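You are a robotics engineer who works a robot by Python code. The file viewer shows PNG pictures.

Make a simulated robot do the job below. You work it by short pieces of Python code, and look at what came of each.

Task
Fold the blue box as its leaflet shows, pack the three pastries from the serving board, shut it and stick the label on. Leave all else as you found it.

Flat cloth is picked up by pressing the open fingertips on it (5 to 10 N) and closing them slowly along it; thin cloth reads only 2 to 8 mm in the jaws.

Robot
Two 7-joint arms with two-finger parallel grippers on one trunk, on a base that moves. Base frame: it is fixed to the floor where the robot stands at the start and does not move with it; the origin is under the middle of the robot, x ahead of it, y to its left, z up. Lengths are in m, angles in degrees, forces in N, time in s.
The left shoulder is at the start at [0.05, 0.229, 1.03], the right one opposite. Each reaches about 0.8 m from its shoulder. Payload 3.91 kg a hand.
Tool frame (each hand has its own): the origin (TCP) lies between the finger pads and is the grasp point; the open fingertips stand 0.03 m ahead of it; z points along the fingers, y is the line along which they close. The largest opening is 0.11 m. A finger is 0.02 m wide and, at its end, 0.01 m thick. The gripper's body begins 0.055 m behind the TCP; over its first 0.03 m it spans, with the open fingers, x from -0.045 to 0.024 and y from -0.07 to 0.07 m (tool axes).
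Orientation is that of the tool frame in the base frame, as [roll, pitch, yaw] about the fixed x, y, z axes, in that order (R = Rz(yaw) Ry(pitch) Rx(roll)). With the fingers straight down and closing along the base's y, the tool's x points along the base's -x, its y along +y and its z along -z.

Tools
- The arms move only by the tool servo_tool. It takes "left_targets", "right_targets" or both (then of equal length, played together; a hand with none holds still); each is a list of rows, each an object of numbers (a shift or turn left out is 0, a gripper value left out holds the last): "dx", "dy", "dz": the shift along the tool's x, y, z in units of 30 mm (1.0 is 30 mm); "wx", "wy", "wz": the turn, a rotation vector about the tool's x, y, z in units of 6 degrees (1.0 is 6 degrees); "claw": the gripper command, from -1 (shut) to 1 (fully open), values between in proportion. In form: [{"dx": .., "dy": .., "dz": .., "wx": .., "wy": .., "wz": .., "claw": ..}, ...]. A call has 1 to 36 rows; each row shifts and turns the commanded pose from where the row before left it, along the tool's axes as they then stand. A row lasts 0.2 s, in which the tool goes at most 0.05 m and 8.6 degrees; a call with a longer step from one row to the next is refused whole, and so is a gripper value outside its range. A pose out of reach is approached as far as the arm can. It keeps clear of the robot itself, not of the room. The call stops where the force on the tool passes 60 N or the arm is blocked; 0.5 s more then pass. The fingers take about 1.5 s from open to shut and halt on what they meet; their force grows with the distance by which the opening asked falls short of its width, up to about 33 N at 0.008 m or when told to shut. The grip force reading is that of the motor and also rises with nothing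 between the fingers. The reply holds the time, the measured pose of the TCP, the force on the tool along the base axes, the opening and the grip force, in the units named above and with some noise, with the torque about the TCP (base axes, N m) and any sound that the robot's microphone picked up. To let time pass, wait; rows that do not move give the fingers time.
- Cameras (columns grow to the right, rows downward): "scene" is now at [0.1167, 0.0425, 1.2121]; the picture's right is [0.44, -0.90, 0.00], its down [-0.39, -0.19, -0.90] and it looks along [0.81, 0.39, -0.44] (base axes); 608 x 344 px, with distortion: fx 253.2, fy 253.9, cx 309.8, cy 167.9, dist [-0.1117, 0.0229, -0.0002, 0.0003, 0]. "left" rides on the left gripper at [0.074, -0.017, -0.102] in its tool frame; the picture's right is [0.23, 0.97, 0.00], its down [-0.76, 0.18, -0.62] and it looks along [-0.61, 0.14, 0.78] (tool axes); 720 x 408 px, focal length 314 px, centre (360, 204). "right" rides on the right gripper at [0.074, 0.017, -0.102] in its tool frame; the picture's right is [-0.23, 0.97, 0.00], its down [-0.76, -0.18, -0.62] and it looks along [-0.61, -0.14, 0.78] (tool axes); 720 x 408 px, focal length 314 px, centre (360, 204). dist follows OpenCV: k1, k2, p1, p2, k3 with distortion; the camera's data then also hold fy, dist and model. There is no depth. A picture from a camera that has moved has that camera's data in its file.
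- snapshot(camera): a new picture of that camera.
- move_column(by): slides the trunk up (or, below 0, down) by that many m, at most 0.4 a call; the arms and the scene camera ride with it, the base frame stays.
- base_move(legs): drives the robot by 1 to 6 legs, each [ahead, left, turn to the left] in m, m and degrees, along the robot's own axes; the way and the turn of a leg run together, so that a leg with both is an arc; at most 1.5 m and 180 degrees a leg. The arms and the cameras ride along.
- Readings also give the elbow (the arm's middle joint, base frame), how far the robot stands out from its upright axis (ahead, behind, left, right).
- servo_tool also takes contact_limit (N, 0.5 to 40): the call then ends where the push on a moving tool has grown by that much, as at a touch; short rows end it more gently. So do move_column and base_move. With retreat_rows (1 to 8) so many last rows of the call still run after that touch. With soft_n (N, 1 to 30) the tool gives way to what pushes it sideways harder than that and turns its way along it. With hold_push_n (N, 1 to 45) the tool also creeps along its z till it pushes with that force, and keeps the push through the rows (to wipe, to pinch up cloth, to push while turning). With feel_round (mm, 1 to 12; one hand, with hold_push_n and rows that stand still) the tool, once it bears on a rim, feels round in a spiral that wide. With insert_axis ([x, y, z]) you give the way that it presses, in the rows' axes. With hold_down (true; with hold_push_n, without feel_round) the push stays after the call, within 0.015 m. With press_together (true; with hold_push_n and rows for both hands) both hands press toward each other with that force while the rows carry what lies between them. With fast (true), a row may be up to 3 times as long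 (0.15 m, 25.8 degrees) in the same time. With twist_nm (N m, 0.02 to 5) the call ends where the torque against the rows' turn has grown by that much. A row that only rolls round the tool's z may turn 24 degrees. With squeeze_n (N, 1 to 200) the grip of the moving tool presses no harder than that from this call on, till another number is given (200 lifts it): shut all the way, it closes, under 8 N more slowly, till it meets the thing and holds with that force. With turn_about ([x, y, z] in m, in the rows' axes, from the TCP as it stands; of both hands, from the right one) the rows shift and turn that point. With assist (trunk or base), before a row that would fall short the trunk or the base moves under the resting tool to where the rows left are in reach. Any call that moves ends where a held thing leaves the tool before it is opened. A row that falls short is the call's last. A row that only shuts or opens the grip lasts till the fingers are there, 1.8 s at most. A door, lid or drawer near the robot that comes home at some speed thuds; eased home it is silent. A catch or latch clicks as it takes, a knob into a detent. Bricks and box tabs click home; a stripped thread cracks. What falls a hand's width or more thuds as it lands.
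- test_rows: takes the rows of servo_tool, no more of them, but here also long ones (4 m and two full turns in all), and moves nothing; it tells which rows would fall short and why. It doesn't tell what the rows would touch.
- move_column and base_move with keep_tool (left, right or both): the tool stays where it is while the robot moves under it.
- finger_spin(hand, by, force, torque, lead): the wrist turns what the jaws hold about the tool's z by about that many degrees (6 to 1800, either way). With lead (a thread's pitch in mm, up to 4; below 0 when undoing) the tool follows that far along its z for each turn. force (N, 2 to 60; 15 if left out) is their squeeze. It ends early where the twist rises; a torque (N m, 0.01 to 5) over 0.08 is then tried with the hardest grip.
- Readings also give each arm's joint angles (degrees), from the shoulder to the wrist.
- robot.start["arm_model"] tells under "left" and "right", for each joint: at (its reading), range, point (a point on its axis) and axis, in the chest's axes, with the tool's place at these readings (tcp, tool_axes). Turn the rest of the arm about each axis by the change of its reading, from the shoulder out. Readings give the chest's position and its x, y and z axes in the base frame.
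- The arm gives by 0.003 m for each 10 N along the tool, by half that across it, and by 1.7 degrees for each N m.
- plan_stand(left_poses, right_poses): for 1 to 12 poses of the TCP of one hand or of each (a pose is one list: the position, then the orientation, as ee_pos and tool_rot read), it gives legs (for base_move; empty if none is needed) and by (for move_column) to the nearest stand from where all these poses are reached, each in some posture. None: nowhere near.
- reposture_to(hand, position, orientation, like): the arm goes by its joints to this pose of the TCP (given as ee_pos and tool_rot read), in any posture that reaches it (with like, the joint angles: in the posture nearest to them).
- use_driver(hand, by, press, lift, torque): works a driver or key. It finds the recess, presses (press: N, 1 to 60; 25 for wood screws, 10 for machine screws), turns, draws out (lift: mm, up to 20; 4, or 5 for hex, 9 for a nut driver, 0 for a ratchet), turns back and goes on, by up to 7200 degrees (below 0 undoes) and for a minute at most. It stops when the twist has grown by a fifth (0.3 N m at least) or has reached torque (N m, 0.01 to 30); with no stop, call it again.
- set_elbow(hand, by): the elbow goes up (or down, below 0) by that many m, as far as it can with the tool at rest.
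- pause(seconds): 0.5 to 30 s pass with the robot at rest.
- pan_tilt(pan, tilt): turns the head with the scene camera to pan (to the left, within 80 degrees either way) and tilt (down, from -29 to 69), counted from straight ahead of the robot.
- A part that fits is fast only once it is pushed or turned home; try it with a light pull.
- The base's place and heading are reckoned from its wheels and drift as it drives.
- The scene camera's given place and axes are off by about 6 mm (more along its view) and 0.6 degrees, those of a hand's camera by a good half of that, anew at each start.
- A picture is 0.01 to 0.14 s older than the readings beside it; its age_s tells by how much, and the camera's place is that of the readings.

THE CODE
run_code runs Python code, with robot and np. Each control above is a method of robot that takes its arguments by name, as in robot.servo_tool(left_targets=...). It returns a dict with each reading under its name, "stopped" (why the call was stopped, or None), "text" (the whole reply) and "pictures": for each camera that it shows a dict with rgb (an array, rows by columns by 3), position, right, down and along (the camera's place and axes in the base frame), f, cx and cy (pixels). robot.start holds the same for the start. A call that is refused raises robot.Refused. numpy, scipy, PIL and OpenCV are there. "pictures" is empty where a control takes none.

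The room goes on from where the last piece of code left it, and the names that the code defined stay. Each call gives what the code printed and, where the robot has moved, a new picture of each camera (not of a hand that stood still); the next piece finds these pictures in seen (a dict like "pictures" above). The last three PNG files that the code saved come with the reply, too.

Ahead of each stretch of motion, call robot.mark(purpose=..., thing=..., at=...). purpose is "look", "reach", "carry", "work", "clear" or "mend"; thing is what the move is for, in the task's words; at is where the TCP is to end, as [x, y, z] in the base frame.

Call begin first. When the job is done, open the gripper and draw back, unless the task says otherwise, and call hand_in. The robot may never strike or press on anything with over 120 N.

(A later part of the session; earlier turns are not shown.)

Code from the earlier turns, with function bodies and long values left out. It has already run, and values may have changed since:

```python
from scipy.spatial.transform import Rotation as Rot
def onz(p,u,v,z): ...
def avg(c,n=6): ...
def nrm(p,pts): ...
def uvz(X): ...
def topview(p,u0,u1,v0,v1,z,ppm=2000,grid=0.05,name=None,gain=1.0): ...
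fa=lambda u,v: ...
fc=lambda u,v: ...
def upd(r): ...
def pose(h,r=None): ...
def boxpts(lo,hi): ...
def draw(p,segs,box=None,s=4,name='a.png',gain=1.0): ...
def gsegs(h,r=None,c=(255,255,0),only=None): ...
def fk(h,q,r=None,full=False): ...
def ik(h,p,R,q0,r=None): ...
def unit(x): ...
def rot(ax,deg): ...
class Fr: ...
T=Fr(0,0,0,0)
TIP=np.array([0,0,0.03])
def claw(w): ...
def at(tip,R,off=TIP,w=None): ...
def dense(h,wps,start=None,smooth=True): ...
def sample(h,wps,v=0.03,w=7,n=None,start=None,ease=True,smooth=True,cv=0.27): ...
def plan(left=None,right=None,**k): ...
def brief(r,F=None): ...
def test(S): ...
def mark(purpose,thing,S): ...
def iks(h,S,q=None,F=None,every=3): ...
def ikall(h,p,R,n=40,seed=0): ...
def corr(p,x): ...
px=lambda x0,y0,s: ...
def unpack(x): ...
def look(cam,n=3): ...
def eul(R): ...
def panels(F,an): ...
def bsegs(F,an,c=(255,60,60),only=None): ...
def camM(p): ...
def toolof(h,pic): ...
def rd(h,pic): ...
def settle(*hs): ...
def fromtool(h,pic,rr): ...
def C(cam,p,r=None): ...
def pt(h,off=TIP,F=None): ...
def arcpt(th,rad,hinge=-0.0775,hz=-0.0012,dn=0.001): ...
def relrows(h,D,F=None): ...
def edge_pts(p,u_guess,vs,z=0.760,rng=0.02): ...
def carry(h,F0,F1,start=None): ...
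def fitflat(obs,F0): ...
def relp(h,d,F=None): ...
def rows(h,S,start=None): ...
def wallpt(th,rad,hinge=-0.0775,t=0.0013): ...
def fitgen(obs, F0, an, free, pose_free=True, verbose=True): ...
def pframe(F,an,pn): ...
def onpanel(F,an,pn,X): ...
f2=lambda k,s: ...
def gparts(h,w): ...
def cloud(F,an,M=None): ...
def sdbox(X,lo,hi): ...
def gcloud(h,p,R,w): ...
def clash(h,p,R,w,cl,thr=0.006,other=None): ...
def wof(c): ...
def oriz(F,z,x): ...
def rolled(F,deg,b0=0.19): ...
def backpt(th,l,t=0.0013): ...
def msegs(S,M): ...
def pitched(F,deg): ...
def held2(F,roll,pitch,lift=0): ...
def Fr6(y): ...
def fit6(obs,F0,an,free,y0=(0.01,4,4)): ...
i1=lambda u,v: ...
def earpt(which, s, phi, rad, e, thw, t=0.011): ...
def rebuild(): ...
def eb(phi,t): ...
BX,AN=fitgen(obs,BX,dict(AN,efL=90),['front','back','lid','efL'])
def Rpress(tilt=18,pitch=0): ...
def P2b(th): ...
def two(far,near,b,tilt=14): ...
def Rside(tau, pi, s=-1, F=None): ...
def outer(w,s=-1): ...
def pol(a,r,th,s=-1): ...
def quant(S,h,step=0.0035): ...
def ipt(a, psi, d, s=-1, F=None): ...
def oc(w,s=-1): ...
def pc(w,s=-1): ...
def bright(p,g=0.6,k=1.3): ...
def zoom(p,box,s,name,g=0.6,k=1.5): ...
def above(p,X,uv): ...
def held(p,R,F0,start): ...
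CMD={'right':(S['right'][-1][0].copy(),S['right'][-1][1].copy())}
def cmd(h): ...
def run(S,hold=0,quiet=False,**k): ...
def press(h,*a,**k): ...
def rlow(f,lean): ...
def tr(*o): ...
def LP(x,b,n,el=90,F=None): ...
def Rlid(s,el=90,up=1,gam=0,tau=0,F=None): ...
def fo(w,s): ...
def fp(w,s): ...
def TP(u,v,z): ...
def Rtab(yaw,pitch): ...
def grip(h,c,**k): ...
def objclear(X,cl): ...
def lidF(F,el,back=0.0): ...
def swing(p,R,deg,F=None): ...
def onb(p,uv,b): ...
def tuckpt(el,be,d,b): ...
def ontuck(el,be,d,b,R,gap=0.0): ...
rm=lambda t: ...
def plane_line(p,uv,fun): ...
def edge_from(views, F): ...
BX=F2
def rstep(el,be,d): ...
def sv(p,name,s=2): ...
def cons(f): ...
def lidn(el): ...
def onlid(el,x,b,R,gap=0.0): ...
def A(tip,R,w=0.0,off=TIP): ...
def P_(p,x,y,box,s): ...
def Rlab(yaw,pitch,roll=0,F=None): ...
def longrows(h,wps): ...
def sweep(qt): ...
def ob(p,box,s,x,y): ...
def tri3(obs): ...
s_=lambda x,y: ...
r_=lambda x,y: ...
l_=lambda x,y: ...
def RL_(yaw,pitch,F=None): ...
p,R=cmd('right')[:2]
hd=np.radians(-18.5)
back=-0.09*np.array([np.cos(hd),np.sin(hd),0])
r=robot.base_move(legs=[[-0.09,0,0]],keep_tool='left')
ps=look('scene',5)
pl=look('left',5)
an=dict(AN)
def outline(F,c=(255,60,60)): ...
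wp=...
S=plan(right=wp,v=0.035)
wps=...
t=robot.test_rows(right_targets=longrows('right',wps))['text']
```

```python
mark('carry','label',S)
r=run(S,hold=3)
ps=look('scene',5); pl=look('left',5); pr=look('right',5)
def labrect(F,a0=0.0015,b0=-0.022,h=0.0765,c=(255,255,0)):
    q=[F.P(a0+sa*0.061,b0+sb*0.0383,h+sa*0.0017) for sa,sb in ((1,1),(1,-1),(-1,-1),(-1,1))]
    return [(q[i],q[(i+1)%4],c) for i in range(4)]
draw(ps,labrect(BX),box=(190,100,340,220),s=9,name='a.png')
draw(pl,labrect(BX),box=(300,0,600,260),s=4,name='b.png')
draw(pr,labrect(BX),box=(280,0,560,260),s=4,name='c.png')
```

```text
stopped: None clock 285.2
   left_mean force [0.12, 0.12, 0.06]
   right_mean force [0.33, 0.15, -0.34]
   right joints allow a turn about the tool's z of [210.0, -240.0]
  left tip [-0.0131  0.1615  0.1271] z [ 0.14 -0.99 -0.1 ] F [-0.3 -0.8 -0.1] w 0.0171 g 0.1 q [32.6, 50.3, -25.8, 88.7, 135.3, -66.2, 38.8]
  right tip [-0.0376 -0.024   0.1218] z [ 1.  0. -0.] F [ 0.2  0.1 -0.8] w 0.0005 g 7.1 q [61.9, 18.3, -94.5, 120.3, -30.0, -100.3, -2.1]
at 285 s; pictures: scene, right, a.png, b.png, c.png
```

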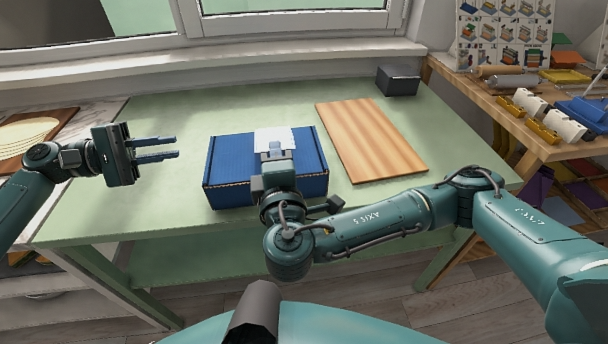

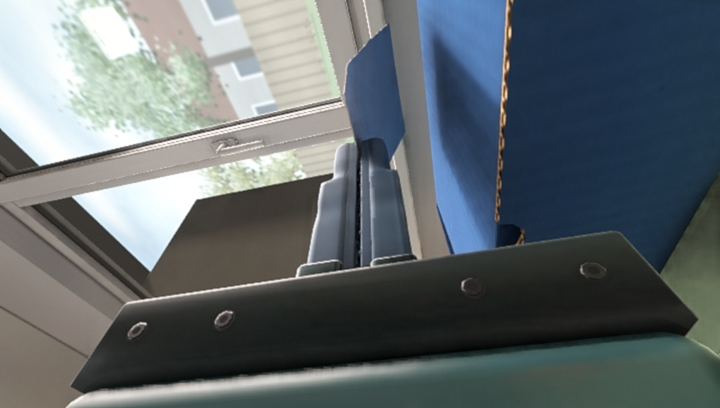

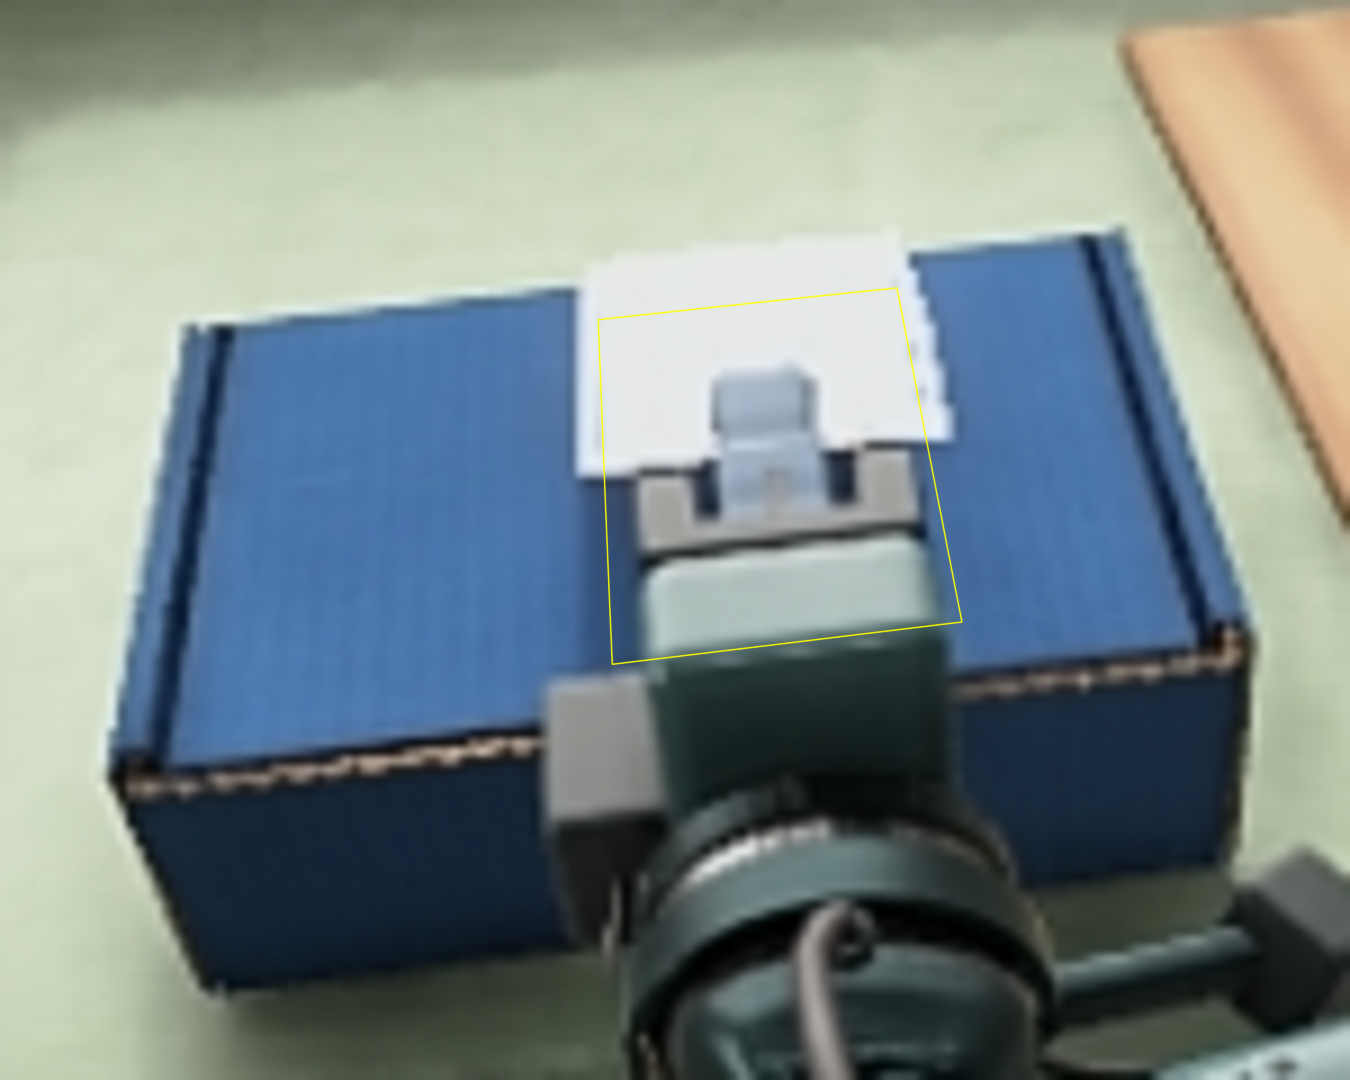

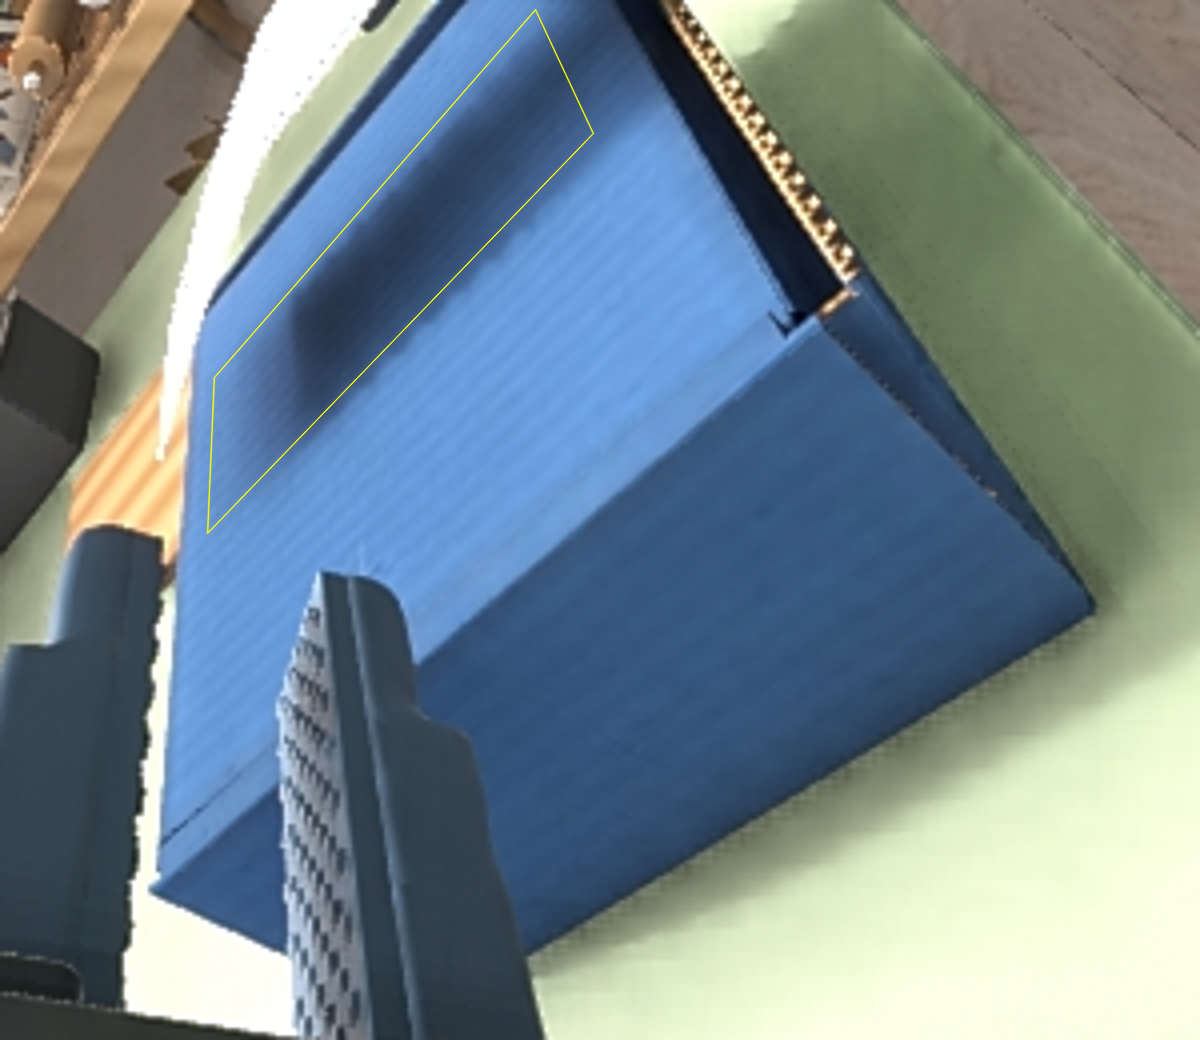

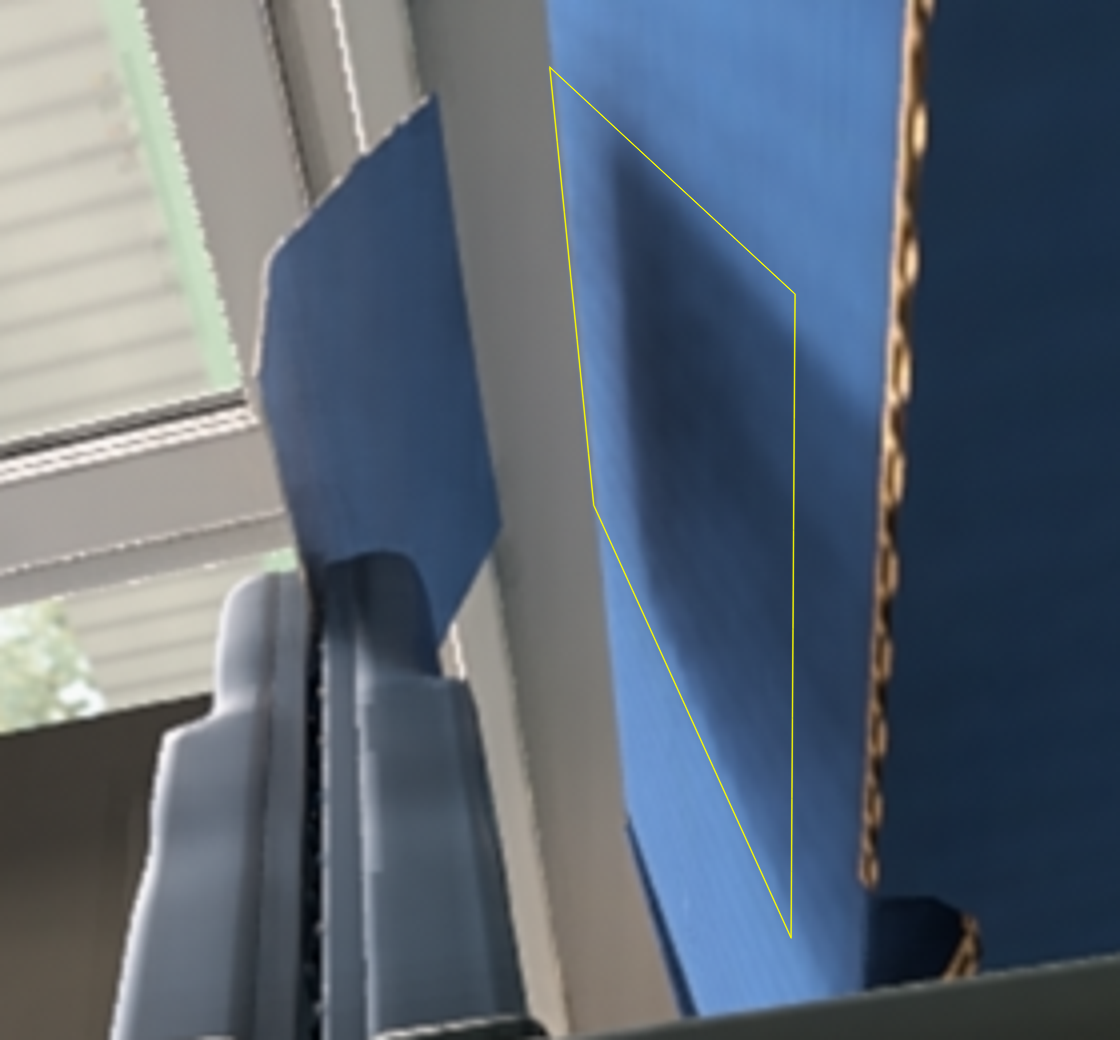

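```python
s_=lambda x,y:ob(ps,(190,100),9,x,y); l_=lambda x,y:ob(pl,(300,0),4,x,y); r_=lambda x,y:ob(pr,(280,0),4,x,y)
for k,o in {'farL':[s_(585,268),l_(160,461),r_(500,527)],'farL2':[l_(160,461),r_(500,527)],'farR':[s_(895,232),r_(435,90)],'nearR':[s_(952,440),r_(258,380)]}.items():
    X,e_=tri3(o); print(k,BX.inv(X).round(4),e_)
print(BX.inv(onz(ps,*s_(578,476)[1:],0.7625+0.122)),BX.inv(onz(ps,*s_(952,440)[1:],0.7625+0.122)))
print(BX.inv(onz(ps,*s_(765,368)[1:],0.7625+0.132)))
draw(ps,[],box=(445,0,555,75),s=12,name='a.png')
import os; print([f for f in os.listdir('.') if f.endswith('.png')][:80])
```

```text
farL [0.0551 0.0135 0.0978] [np.float64(3.6), np.float64(1.0), np.float64(0.8)]
farL2 [0.0548 0.0128 0.0976] [np.float64(0.8), np.float64(0.5)]
farR [ 0.0613 -0.0613  0.0966] [np.float64(0.8), np.float64(0.1)]
nearR [-0.0528 -0.0611  0.1212] [np.float64(0.4), np.float64(0.0)]
[-0.0521  0.0166  0.122 ] [-0.0541 -0.0606  0.122 ]
[-0.0361 -0.024   0.132 ]
['r.png', 'a.png', 'c.png', 's.png', 'l.png', 'b.png']
at 285 s; pictures: a.png
```

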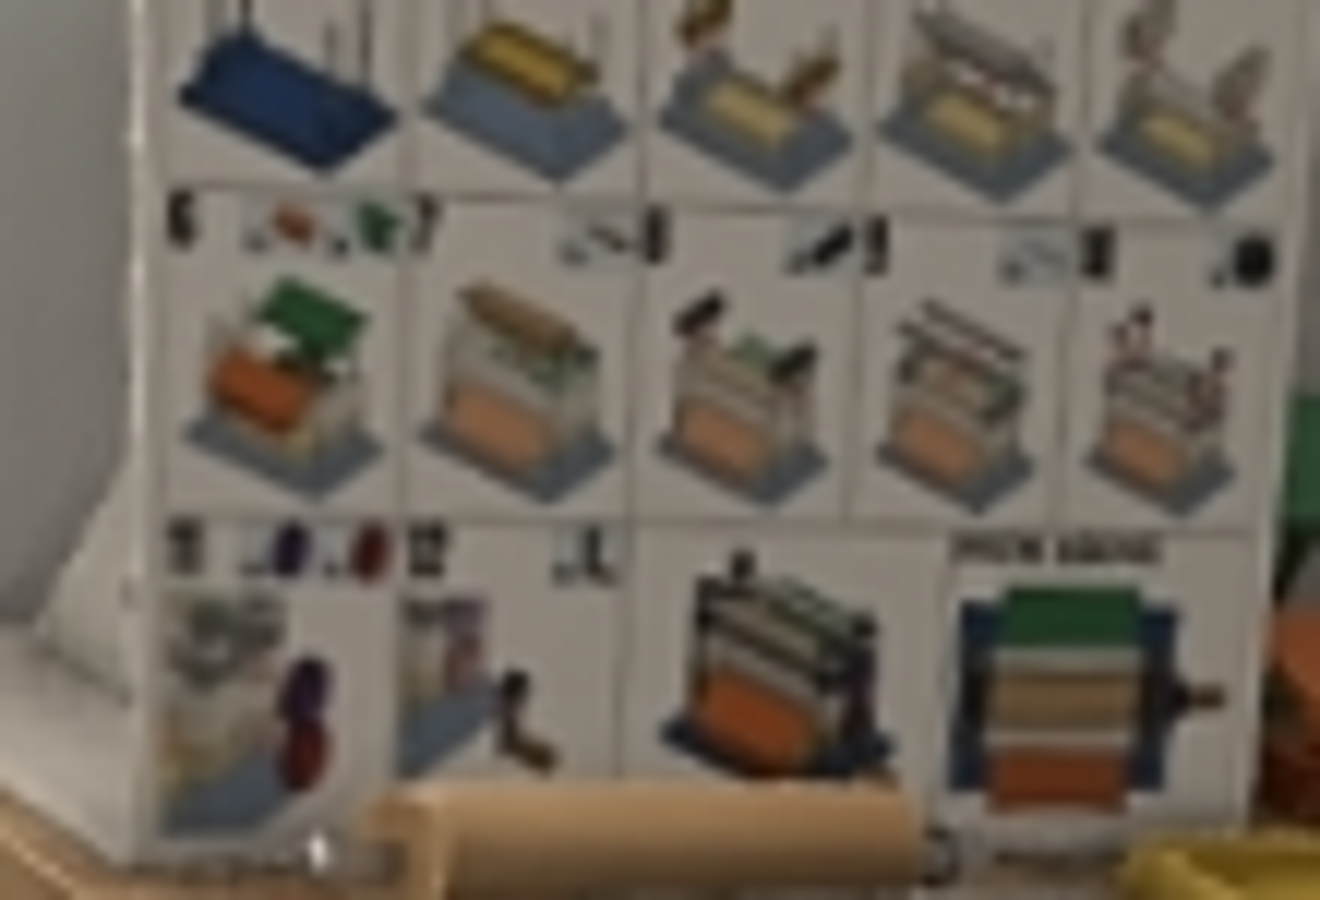

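```python
RW=Rside(0,10)
print((BX.M.T@RW).round(2))
def lidtop(a): return 0.0779-(0.0765-a)*np.tan(np.radians(1.5))
bL=-0.0225
wr=[A(BX.P(-0.0378,-0.0212,0.108),RL_(0.5,0,F=BX)),A(BX.P(-0.0400,-0.0212,0.098),RL_(0.5,4,F=BX)),A(BX.P(-0.0428,-0.0212,0.0905),RL_(0.5,11,F=BX))]
SRr=sample('right',wr,v=0.005)
pL0,RL0=cmd('left')[:2]
rv=Rot.from_matrix(RL0.T@RW).as_rotvec(); print(np.degrees(np.linalg.norm(rv)))
Rk=lambda t:RL0@Rot.from_rotvec(rv*t).as_matrix()
wl=[A(BX.P(0.012,0.125,0.132),Rk(0.25),0.02),A(BX.P(0.038,0.06,0.128),Rk(0.58),0.028),A(BX.P(0.049,-0.005,0.112),Rk(0.9),0.028),A(BX.P(0.050,bL,0.090),RW,0.028)]
SLl=sample('left',wl,v=0.025)
print(len(SRr),len(SLl))
n=max(len(SRr),len(SLl))
S={'left':quant(SLl,'left'),'right':SRr+[SRr[-1]]*(n-len(SRr))}
an=dict(AN); an['lid']=90.0; an['tuck']=90; an['front']=86; an['dL']=102
cl=cloud(BX,an)
for (p,R,c),(p2,R2,c2) in zip(S['left'],S['right']):
    print(BX.inv(p+R@TIP).round(3),round(wof(c),3),clash('left',p,R,wof(c),cl,0.015,other=gcloud('right',p2,R2,0.0)),'|',BX.inv(p2+R2@TIP).round(3),clash('right',p2,R2,0.0,cl,0.006))
test(S)
```

```text
[[-0.98  0.    0.17]
 [-0.    1.    0.  ]
 [-0.17  0.   -0.98]]
91.17189369687621
7 15
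[-0.01   0.158  0.128] 0.017 {} | [-0.038 -0.023  0.12 ] {}
[-0.003  0.149  0.13 ] 0.011 {} | [-0.038 -0.022  0.116] {}
[0.005 0.138 0.132] 0.006 {} | [-0.038 -0.022  0.111] {}
[0.011 0.127 0.132] 0.001 {} | [-0.038 -0.021  0.105] {}
[0.017 0.113 0.132] 0.001 {} | [-0.04  -0.021  0.099] {}
[0.023 0.099 0.131] 0.001 {} | [-0.042 -0.021  0.093] {}
[0.029 0.084 0.13 ] 0.001 {} | [-0.043 -0.021  0.091] {'tip/lid': 5, 'fin/lid': 6}
[0.035 0.069 0.129] 0.001 {} | [-0.043 -0.021  0.091] {'tip/lid': 5, 'fin/lid': 6}
[0.04  0.054 0.127] 0.001 {} | [-0.043 -0.021  0.091] {'tip/lid': 5, 'fin/lid': 6}
[0.044 0.039 0.124] 0.001 {} | [-0.043 -0.021  0.091] {'tip/lid': 5, 'fin/lid': 6}
[0.046 0.023 0.121] 0.001 {} | [-0.043 -0.021  0.091] {'tip/lid': 5, 'fin/lid': 6}
[0.048 0.008 0.117] 0.001 {} | [-0.043 -0.021  0.091] {'tip/lid': 5, 'fin/lid': 6}
[ 0.049 -0.006  0.111] 0.001 {} | [-0.043 -0.021  0.091] {'tip/lid': 5, 'fin/lid': 6}
[ 0.05  -0.018  0.098] 0.001 {} | [-0.043 -0.021  0.091] {'tip/lid': 5, 'fin/lid': 6}
[ 0.05  -0.022  0.09 ] 0.001 {'tip/lid': 11} | [-0.043 -0.021  0.091] {'tip/lid': 5, 'fin/lid': 6}
every row is in reach
at 285 s; pictures: scene
```

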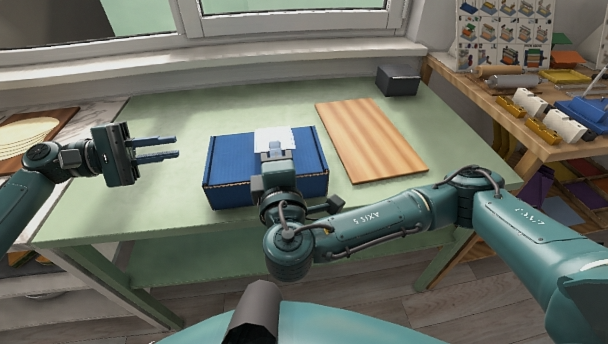

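```python
WW=0.028
S={'left':[(p,R,claw(0.017 if i<3 else WW)) for i,(p,R,c) in enumerate(SLl)],'right':[(p,R,-1.0) for p,R,c in SRr+[SRr[-1]]*(n-len(SRr))]}
for (p,R,c),(p2,R2,c2) in zip(S['left'],S['right']):
    k=clash('left',p,R,wof(c),cl,0.012,other=gcloud('right',p2,R2,0.0))
    if k: print(k)
mark('carry','label',{'right':S['right']})
r=run(S,hold=2)
ps=look('scene',5); pl=look('left',5); pr=look('right',5)
draw(ps,labrect(BX),box=(190,100,340,220),s=9,name='a.png')
draw(pl,labrect(BX),box=(160,0,560,300),s=3,name='b.png')
draw(pr,labrect(BX),box=(280,0,560,260),s=4,name='c.png')
```

```text
{'tip/lid': 11}
stopped: None clock 288.7
   left_mean force [0.16, -0.09, 0.1]
   right_mean force [-0.07, 0.3, -0.32]
   left joints allow a turn about the tool's z of [230.0, -130.0]
   right joints allow a turn about the tool's z of [180.0, -240.0]
  left tip [ 0.0491 -0.0212  0.09  ] z [ 0.18 -0.   -0.98] F [-0.8  1.   0. ] w 0.028 g 0.0 q [86.7, 5.7, -76.2, 64.8, 72.3, -95.4, 58.5]
  right tip [-0.0441 -0.0187  0.0925] z [ 0.98  0.01 -0.18] F [ 0.9  0.5 -0.4] w 0.0005 g 6.5 q [59.1, 17.8, -90.9, 120.8, -21.0, -100.0, -4.2]
at 289 s; pictures: scene, right, left, a.png, b.png, c.png
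```

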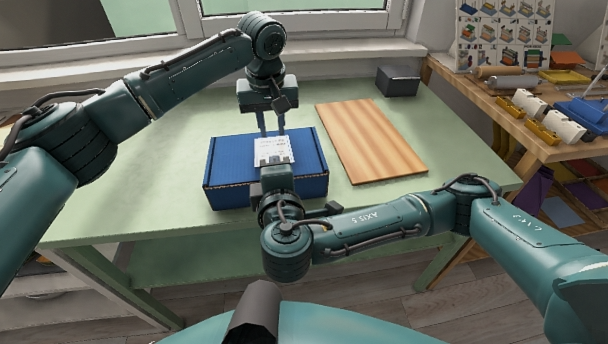

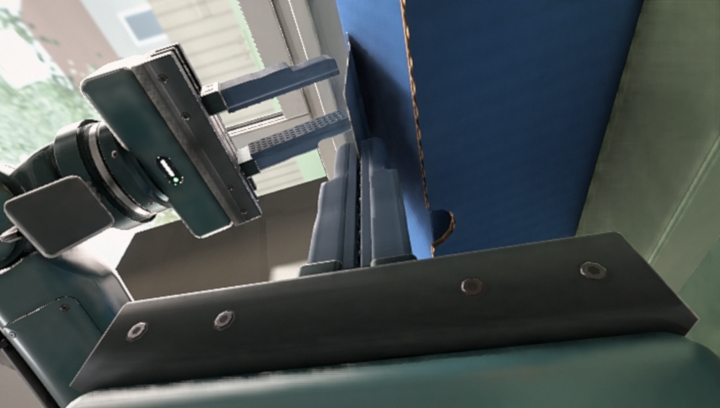

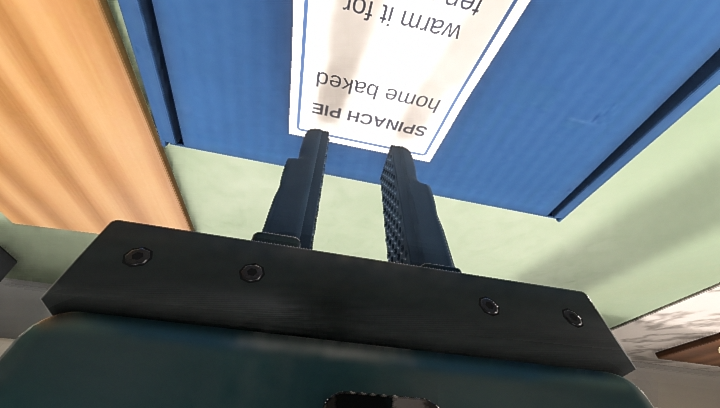

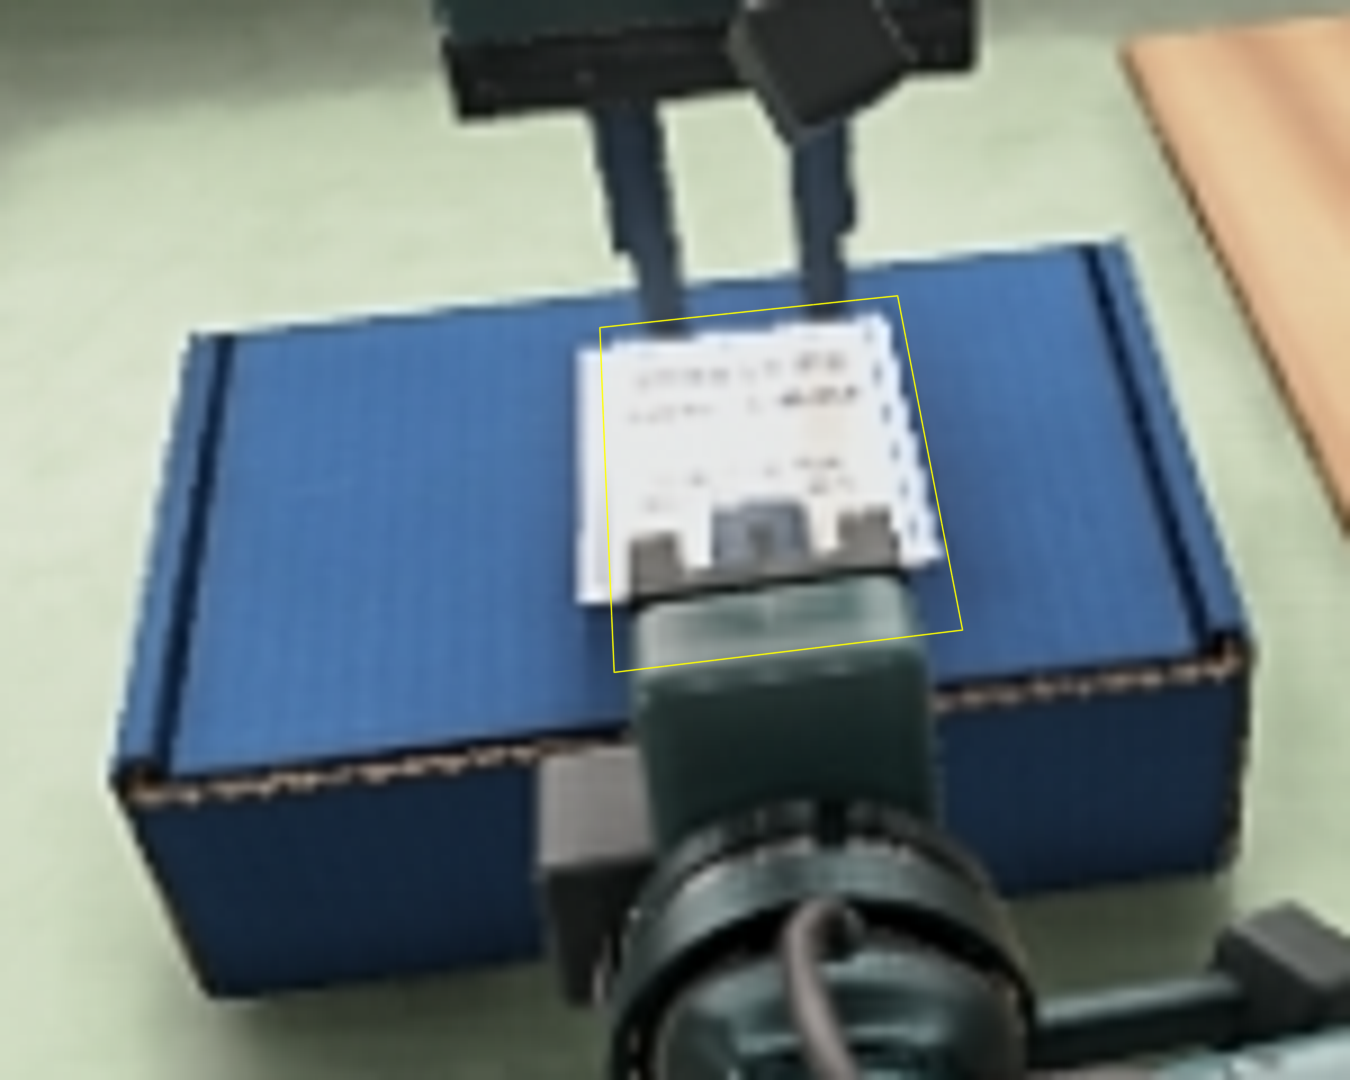

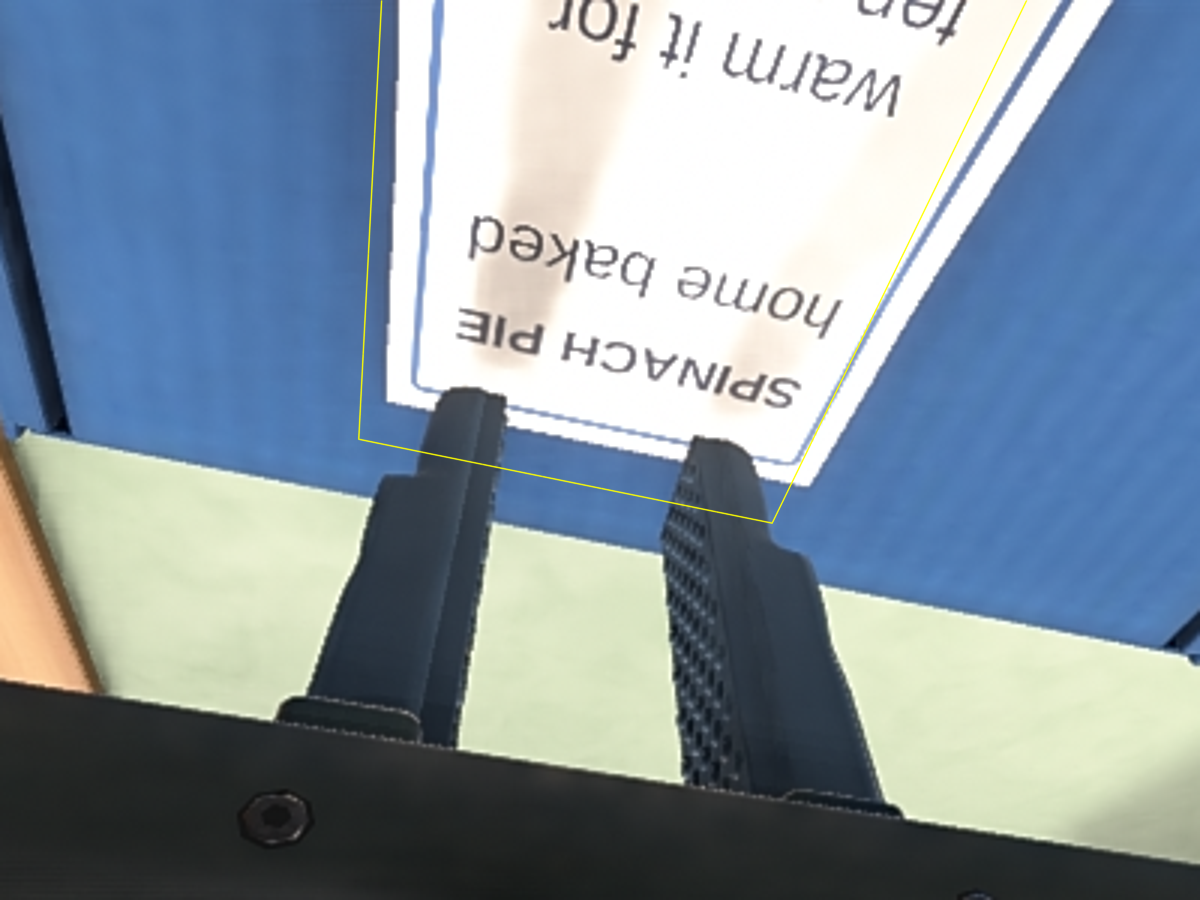

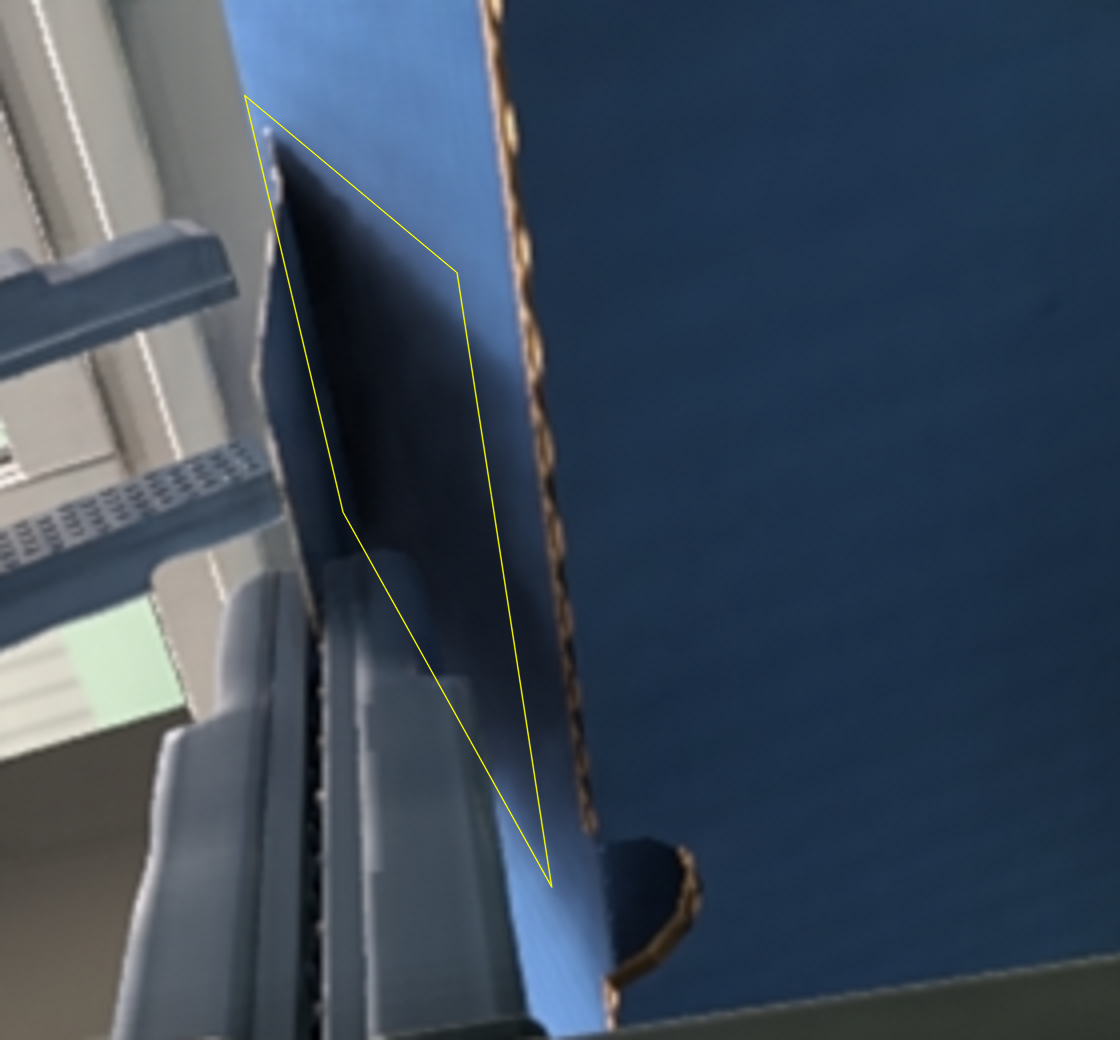

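```python
s_=lambda x,y:ob(ps,(190,100),9,x,y); l_=lambda x,y:ob(pl,(160,0),3,x,y); r_=lambda x,y:ob(pr,(280,0),4,x,y)
z=0.7625+0.078
for k,o in {'farL':l_(808,487),'farR':l_(387,401),'lid back R':l_(70,436),'lid back L':l_(1165,648),'wall R':l_(20,430),'edgeL':l_(1112,2),'edgeR':l_(399,2)}.items():
    print('L',k,BX.inv(onz(*o,z)).round(4))
for k,o in {'farL':s_(578,350),'farR':s_(887,313),'lid back R':s_(1080,243),'lid back L':s_(236,335),'lid front L':s_(172,777),'lid front R':s_(1195,650)}.items():
    print('S',k,BX.inv(onz(*o,z-(0.004 if 'front' in k else 0))).round(4))
for k,o in {'nearL':s_(578,603),'nearR':s_(942,560)}.items():
    print('S',k,BX.inv(onz(*o,0.7625+0.0955)).round(4))
print(BX.inv(tri3([s_(942,560),r_(258,378)])[0]), BX.inv(tri3([l_(387,401),r_(267,128)])[0]))
```

```text
L farL [0.0527 0.0194 0.078 ]
L farR [ 0.0532 -0.0559  0.078 ]
L lid back R [ 0.0752 -0.1108  0.078 ]
L lid back L [0.0748 0.1083 0.078 ]
L wall R [ 0.0761 -0.1194  0.078 ]
L edgeL [-0.027   0.0252  0.078 ]
L edgeR [-0.0068 -0.0579  0.078 ]
S farL [0.0542 0.022  0.078 ]
S farR [ 0.0558 -0.0568  0.078 ]
S lid back R [ 0.0781 -0.1109  0.078 ]
S lid back L [0.0771 0.1098 0.078 ]
S lid front L [-0.0739  0.1104  0.074 ]
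S lid front R [-0.0737 -0.1098  0.074 ]
S nearL [-0.0586  0.021   0.0955]
S nearR [-0.0586 -0.0567  0.0955]
[-0.0582 -0.056   0.0945] [ 0.0542 -0.0561  0.0767]
at 289 s; pictures: none, as the robot has not moved
```

```python
pR,RR=cmd('right')[:2]
d=BX.M@np.array([0.003,-0.0038,-0.001])
lt=[(0.053,0.089),(0.058,0.0875),(0.061,0.085),(0.0615,0.0825),(0.0615,0.0805),(0.0615,0.0785),(0.0615,0.0765),(0.0615,0.0745)]
S={'left':[A(BX.P(a,-0.0228,h),RW,WW) for a,h in lt],'right':[(pR+d*min(1,(i+1)/2),RR,-1.0) for i in range(len(lt))]}
mark('work','label',{'left':S['left']})
r=run(S,hold=0,contact_limit=5)
ps=look('scene',5); pl=look('left',5); pr=look('right',5)
def labrect(F,a0=0.0015,b0=-0.022,h=0.0765,c=(255,255,0)):
    q=[F.P(a0+sa*0.0572,b0+sb*0.0383,h+sa*0.0015) for sa,sb in ((1,1),(1,-1),(-1,-1),(-1,1))]
    return [(q[i],q[(i+1)%4],c) for i in range(4)]
draw(ps,labrect(BX),box=(190,100,340,220),s=9,name='a.png')
draw(pl,labrect(BX),box=(160,0,560,300),s=3,name='b.png')
draw(pr,[],box=(280,0,560,260),s=4,name='c.png')
print(r['left_torque'])
```

```text
stopped: stopped in row 8 (left hand): the force on the tool changed by as much as was asked; the commanded pose now lies on the row's line, as far along as the tool got clock 291.0
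   left joints allow a turn about the tool's z of [220.0, -120.0]
   right joints allow a turn about the tool's z of [180.0, -240.0]
   stopped in row 8 (left hand) the force on the tool changed by as much as was asked; the commanded pose now lies on the row's line, as far along as the tool got
  left tip [ 0.0621 -0.0241  0.0801] z [ 0.17 -0.   -0.99] F [ 0.6 -0.5  0.5] w 0.0281 g 0.1 q [86.1, 3.5, -76.4, 59.1, 71.6, -93.9, 55.3]
  right tip [-0.0392 -0.0234  0.091 ] z [ 0.98  0.01 -0.18] F [ 0.7 -0.3 -0.5] w 0.0005 g 6.4 q [59.1, 18.9, -90.6, 120.7, -20.8, -98.9, -4.0]
[0.02, -0.01, -0.04]
at 291 s; pictures: scene, right, left, a.png, b.png, c.png
```

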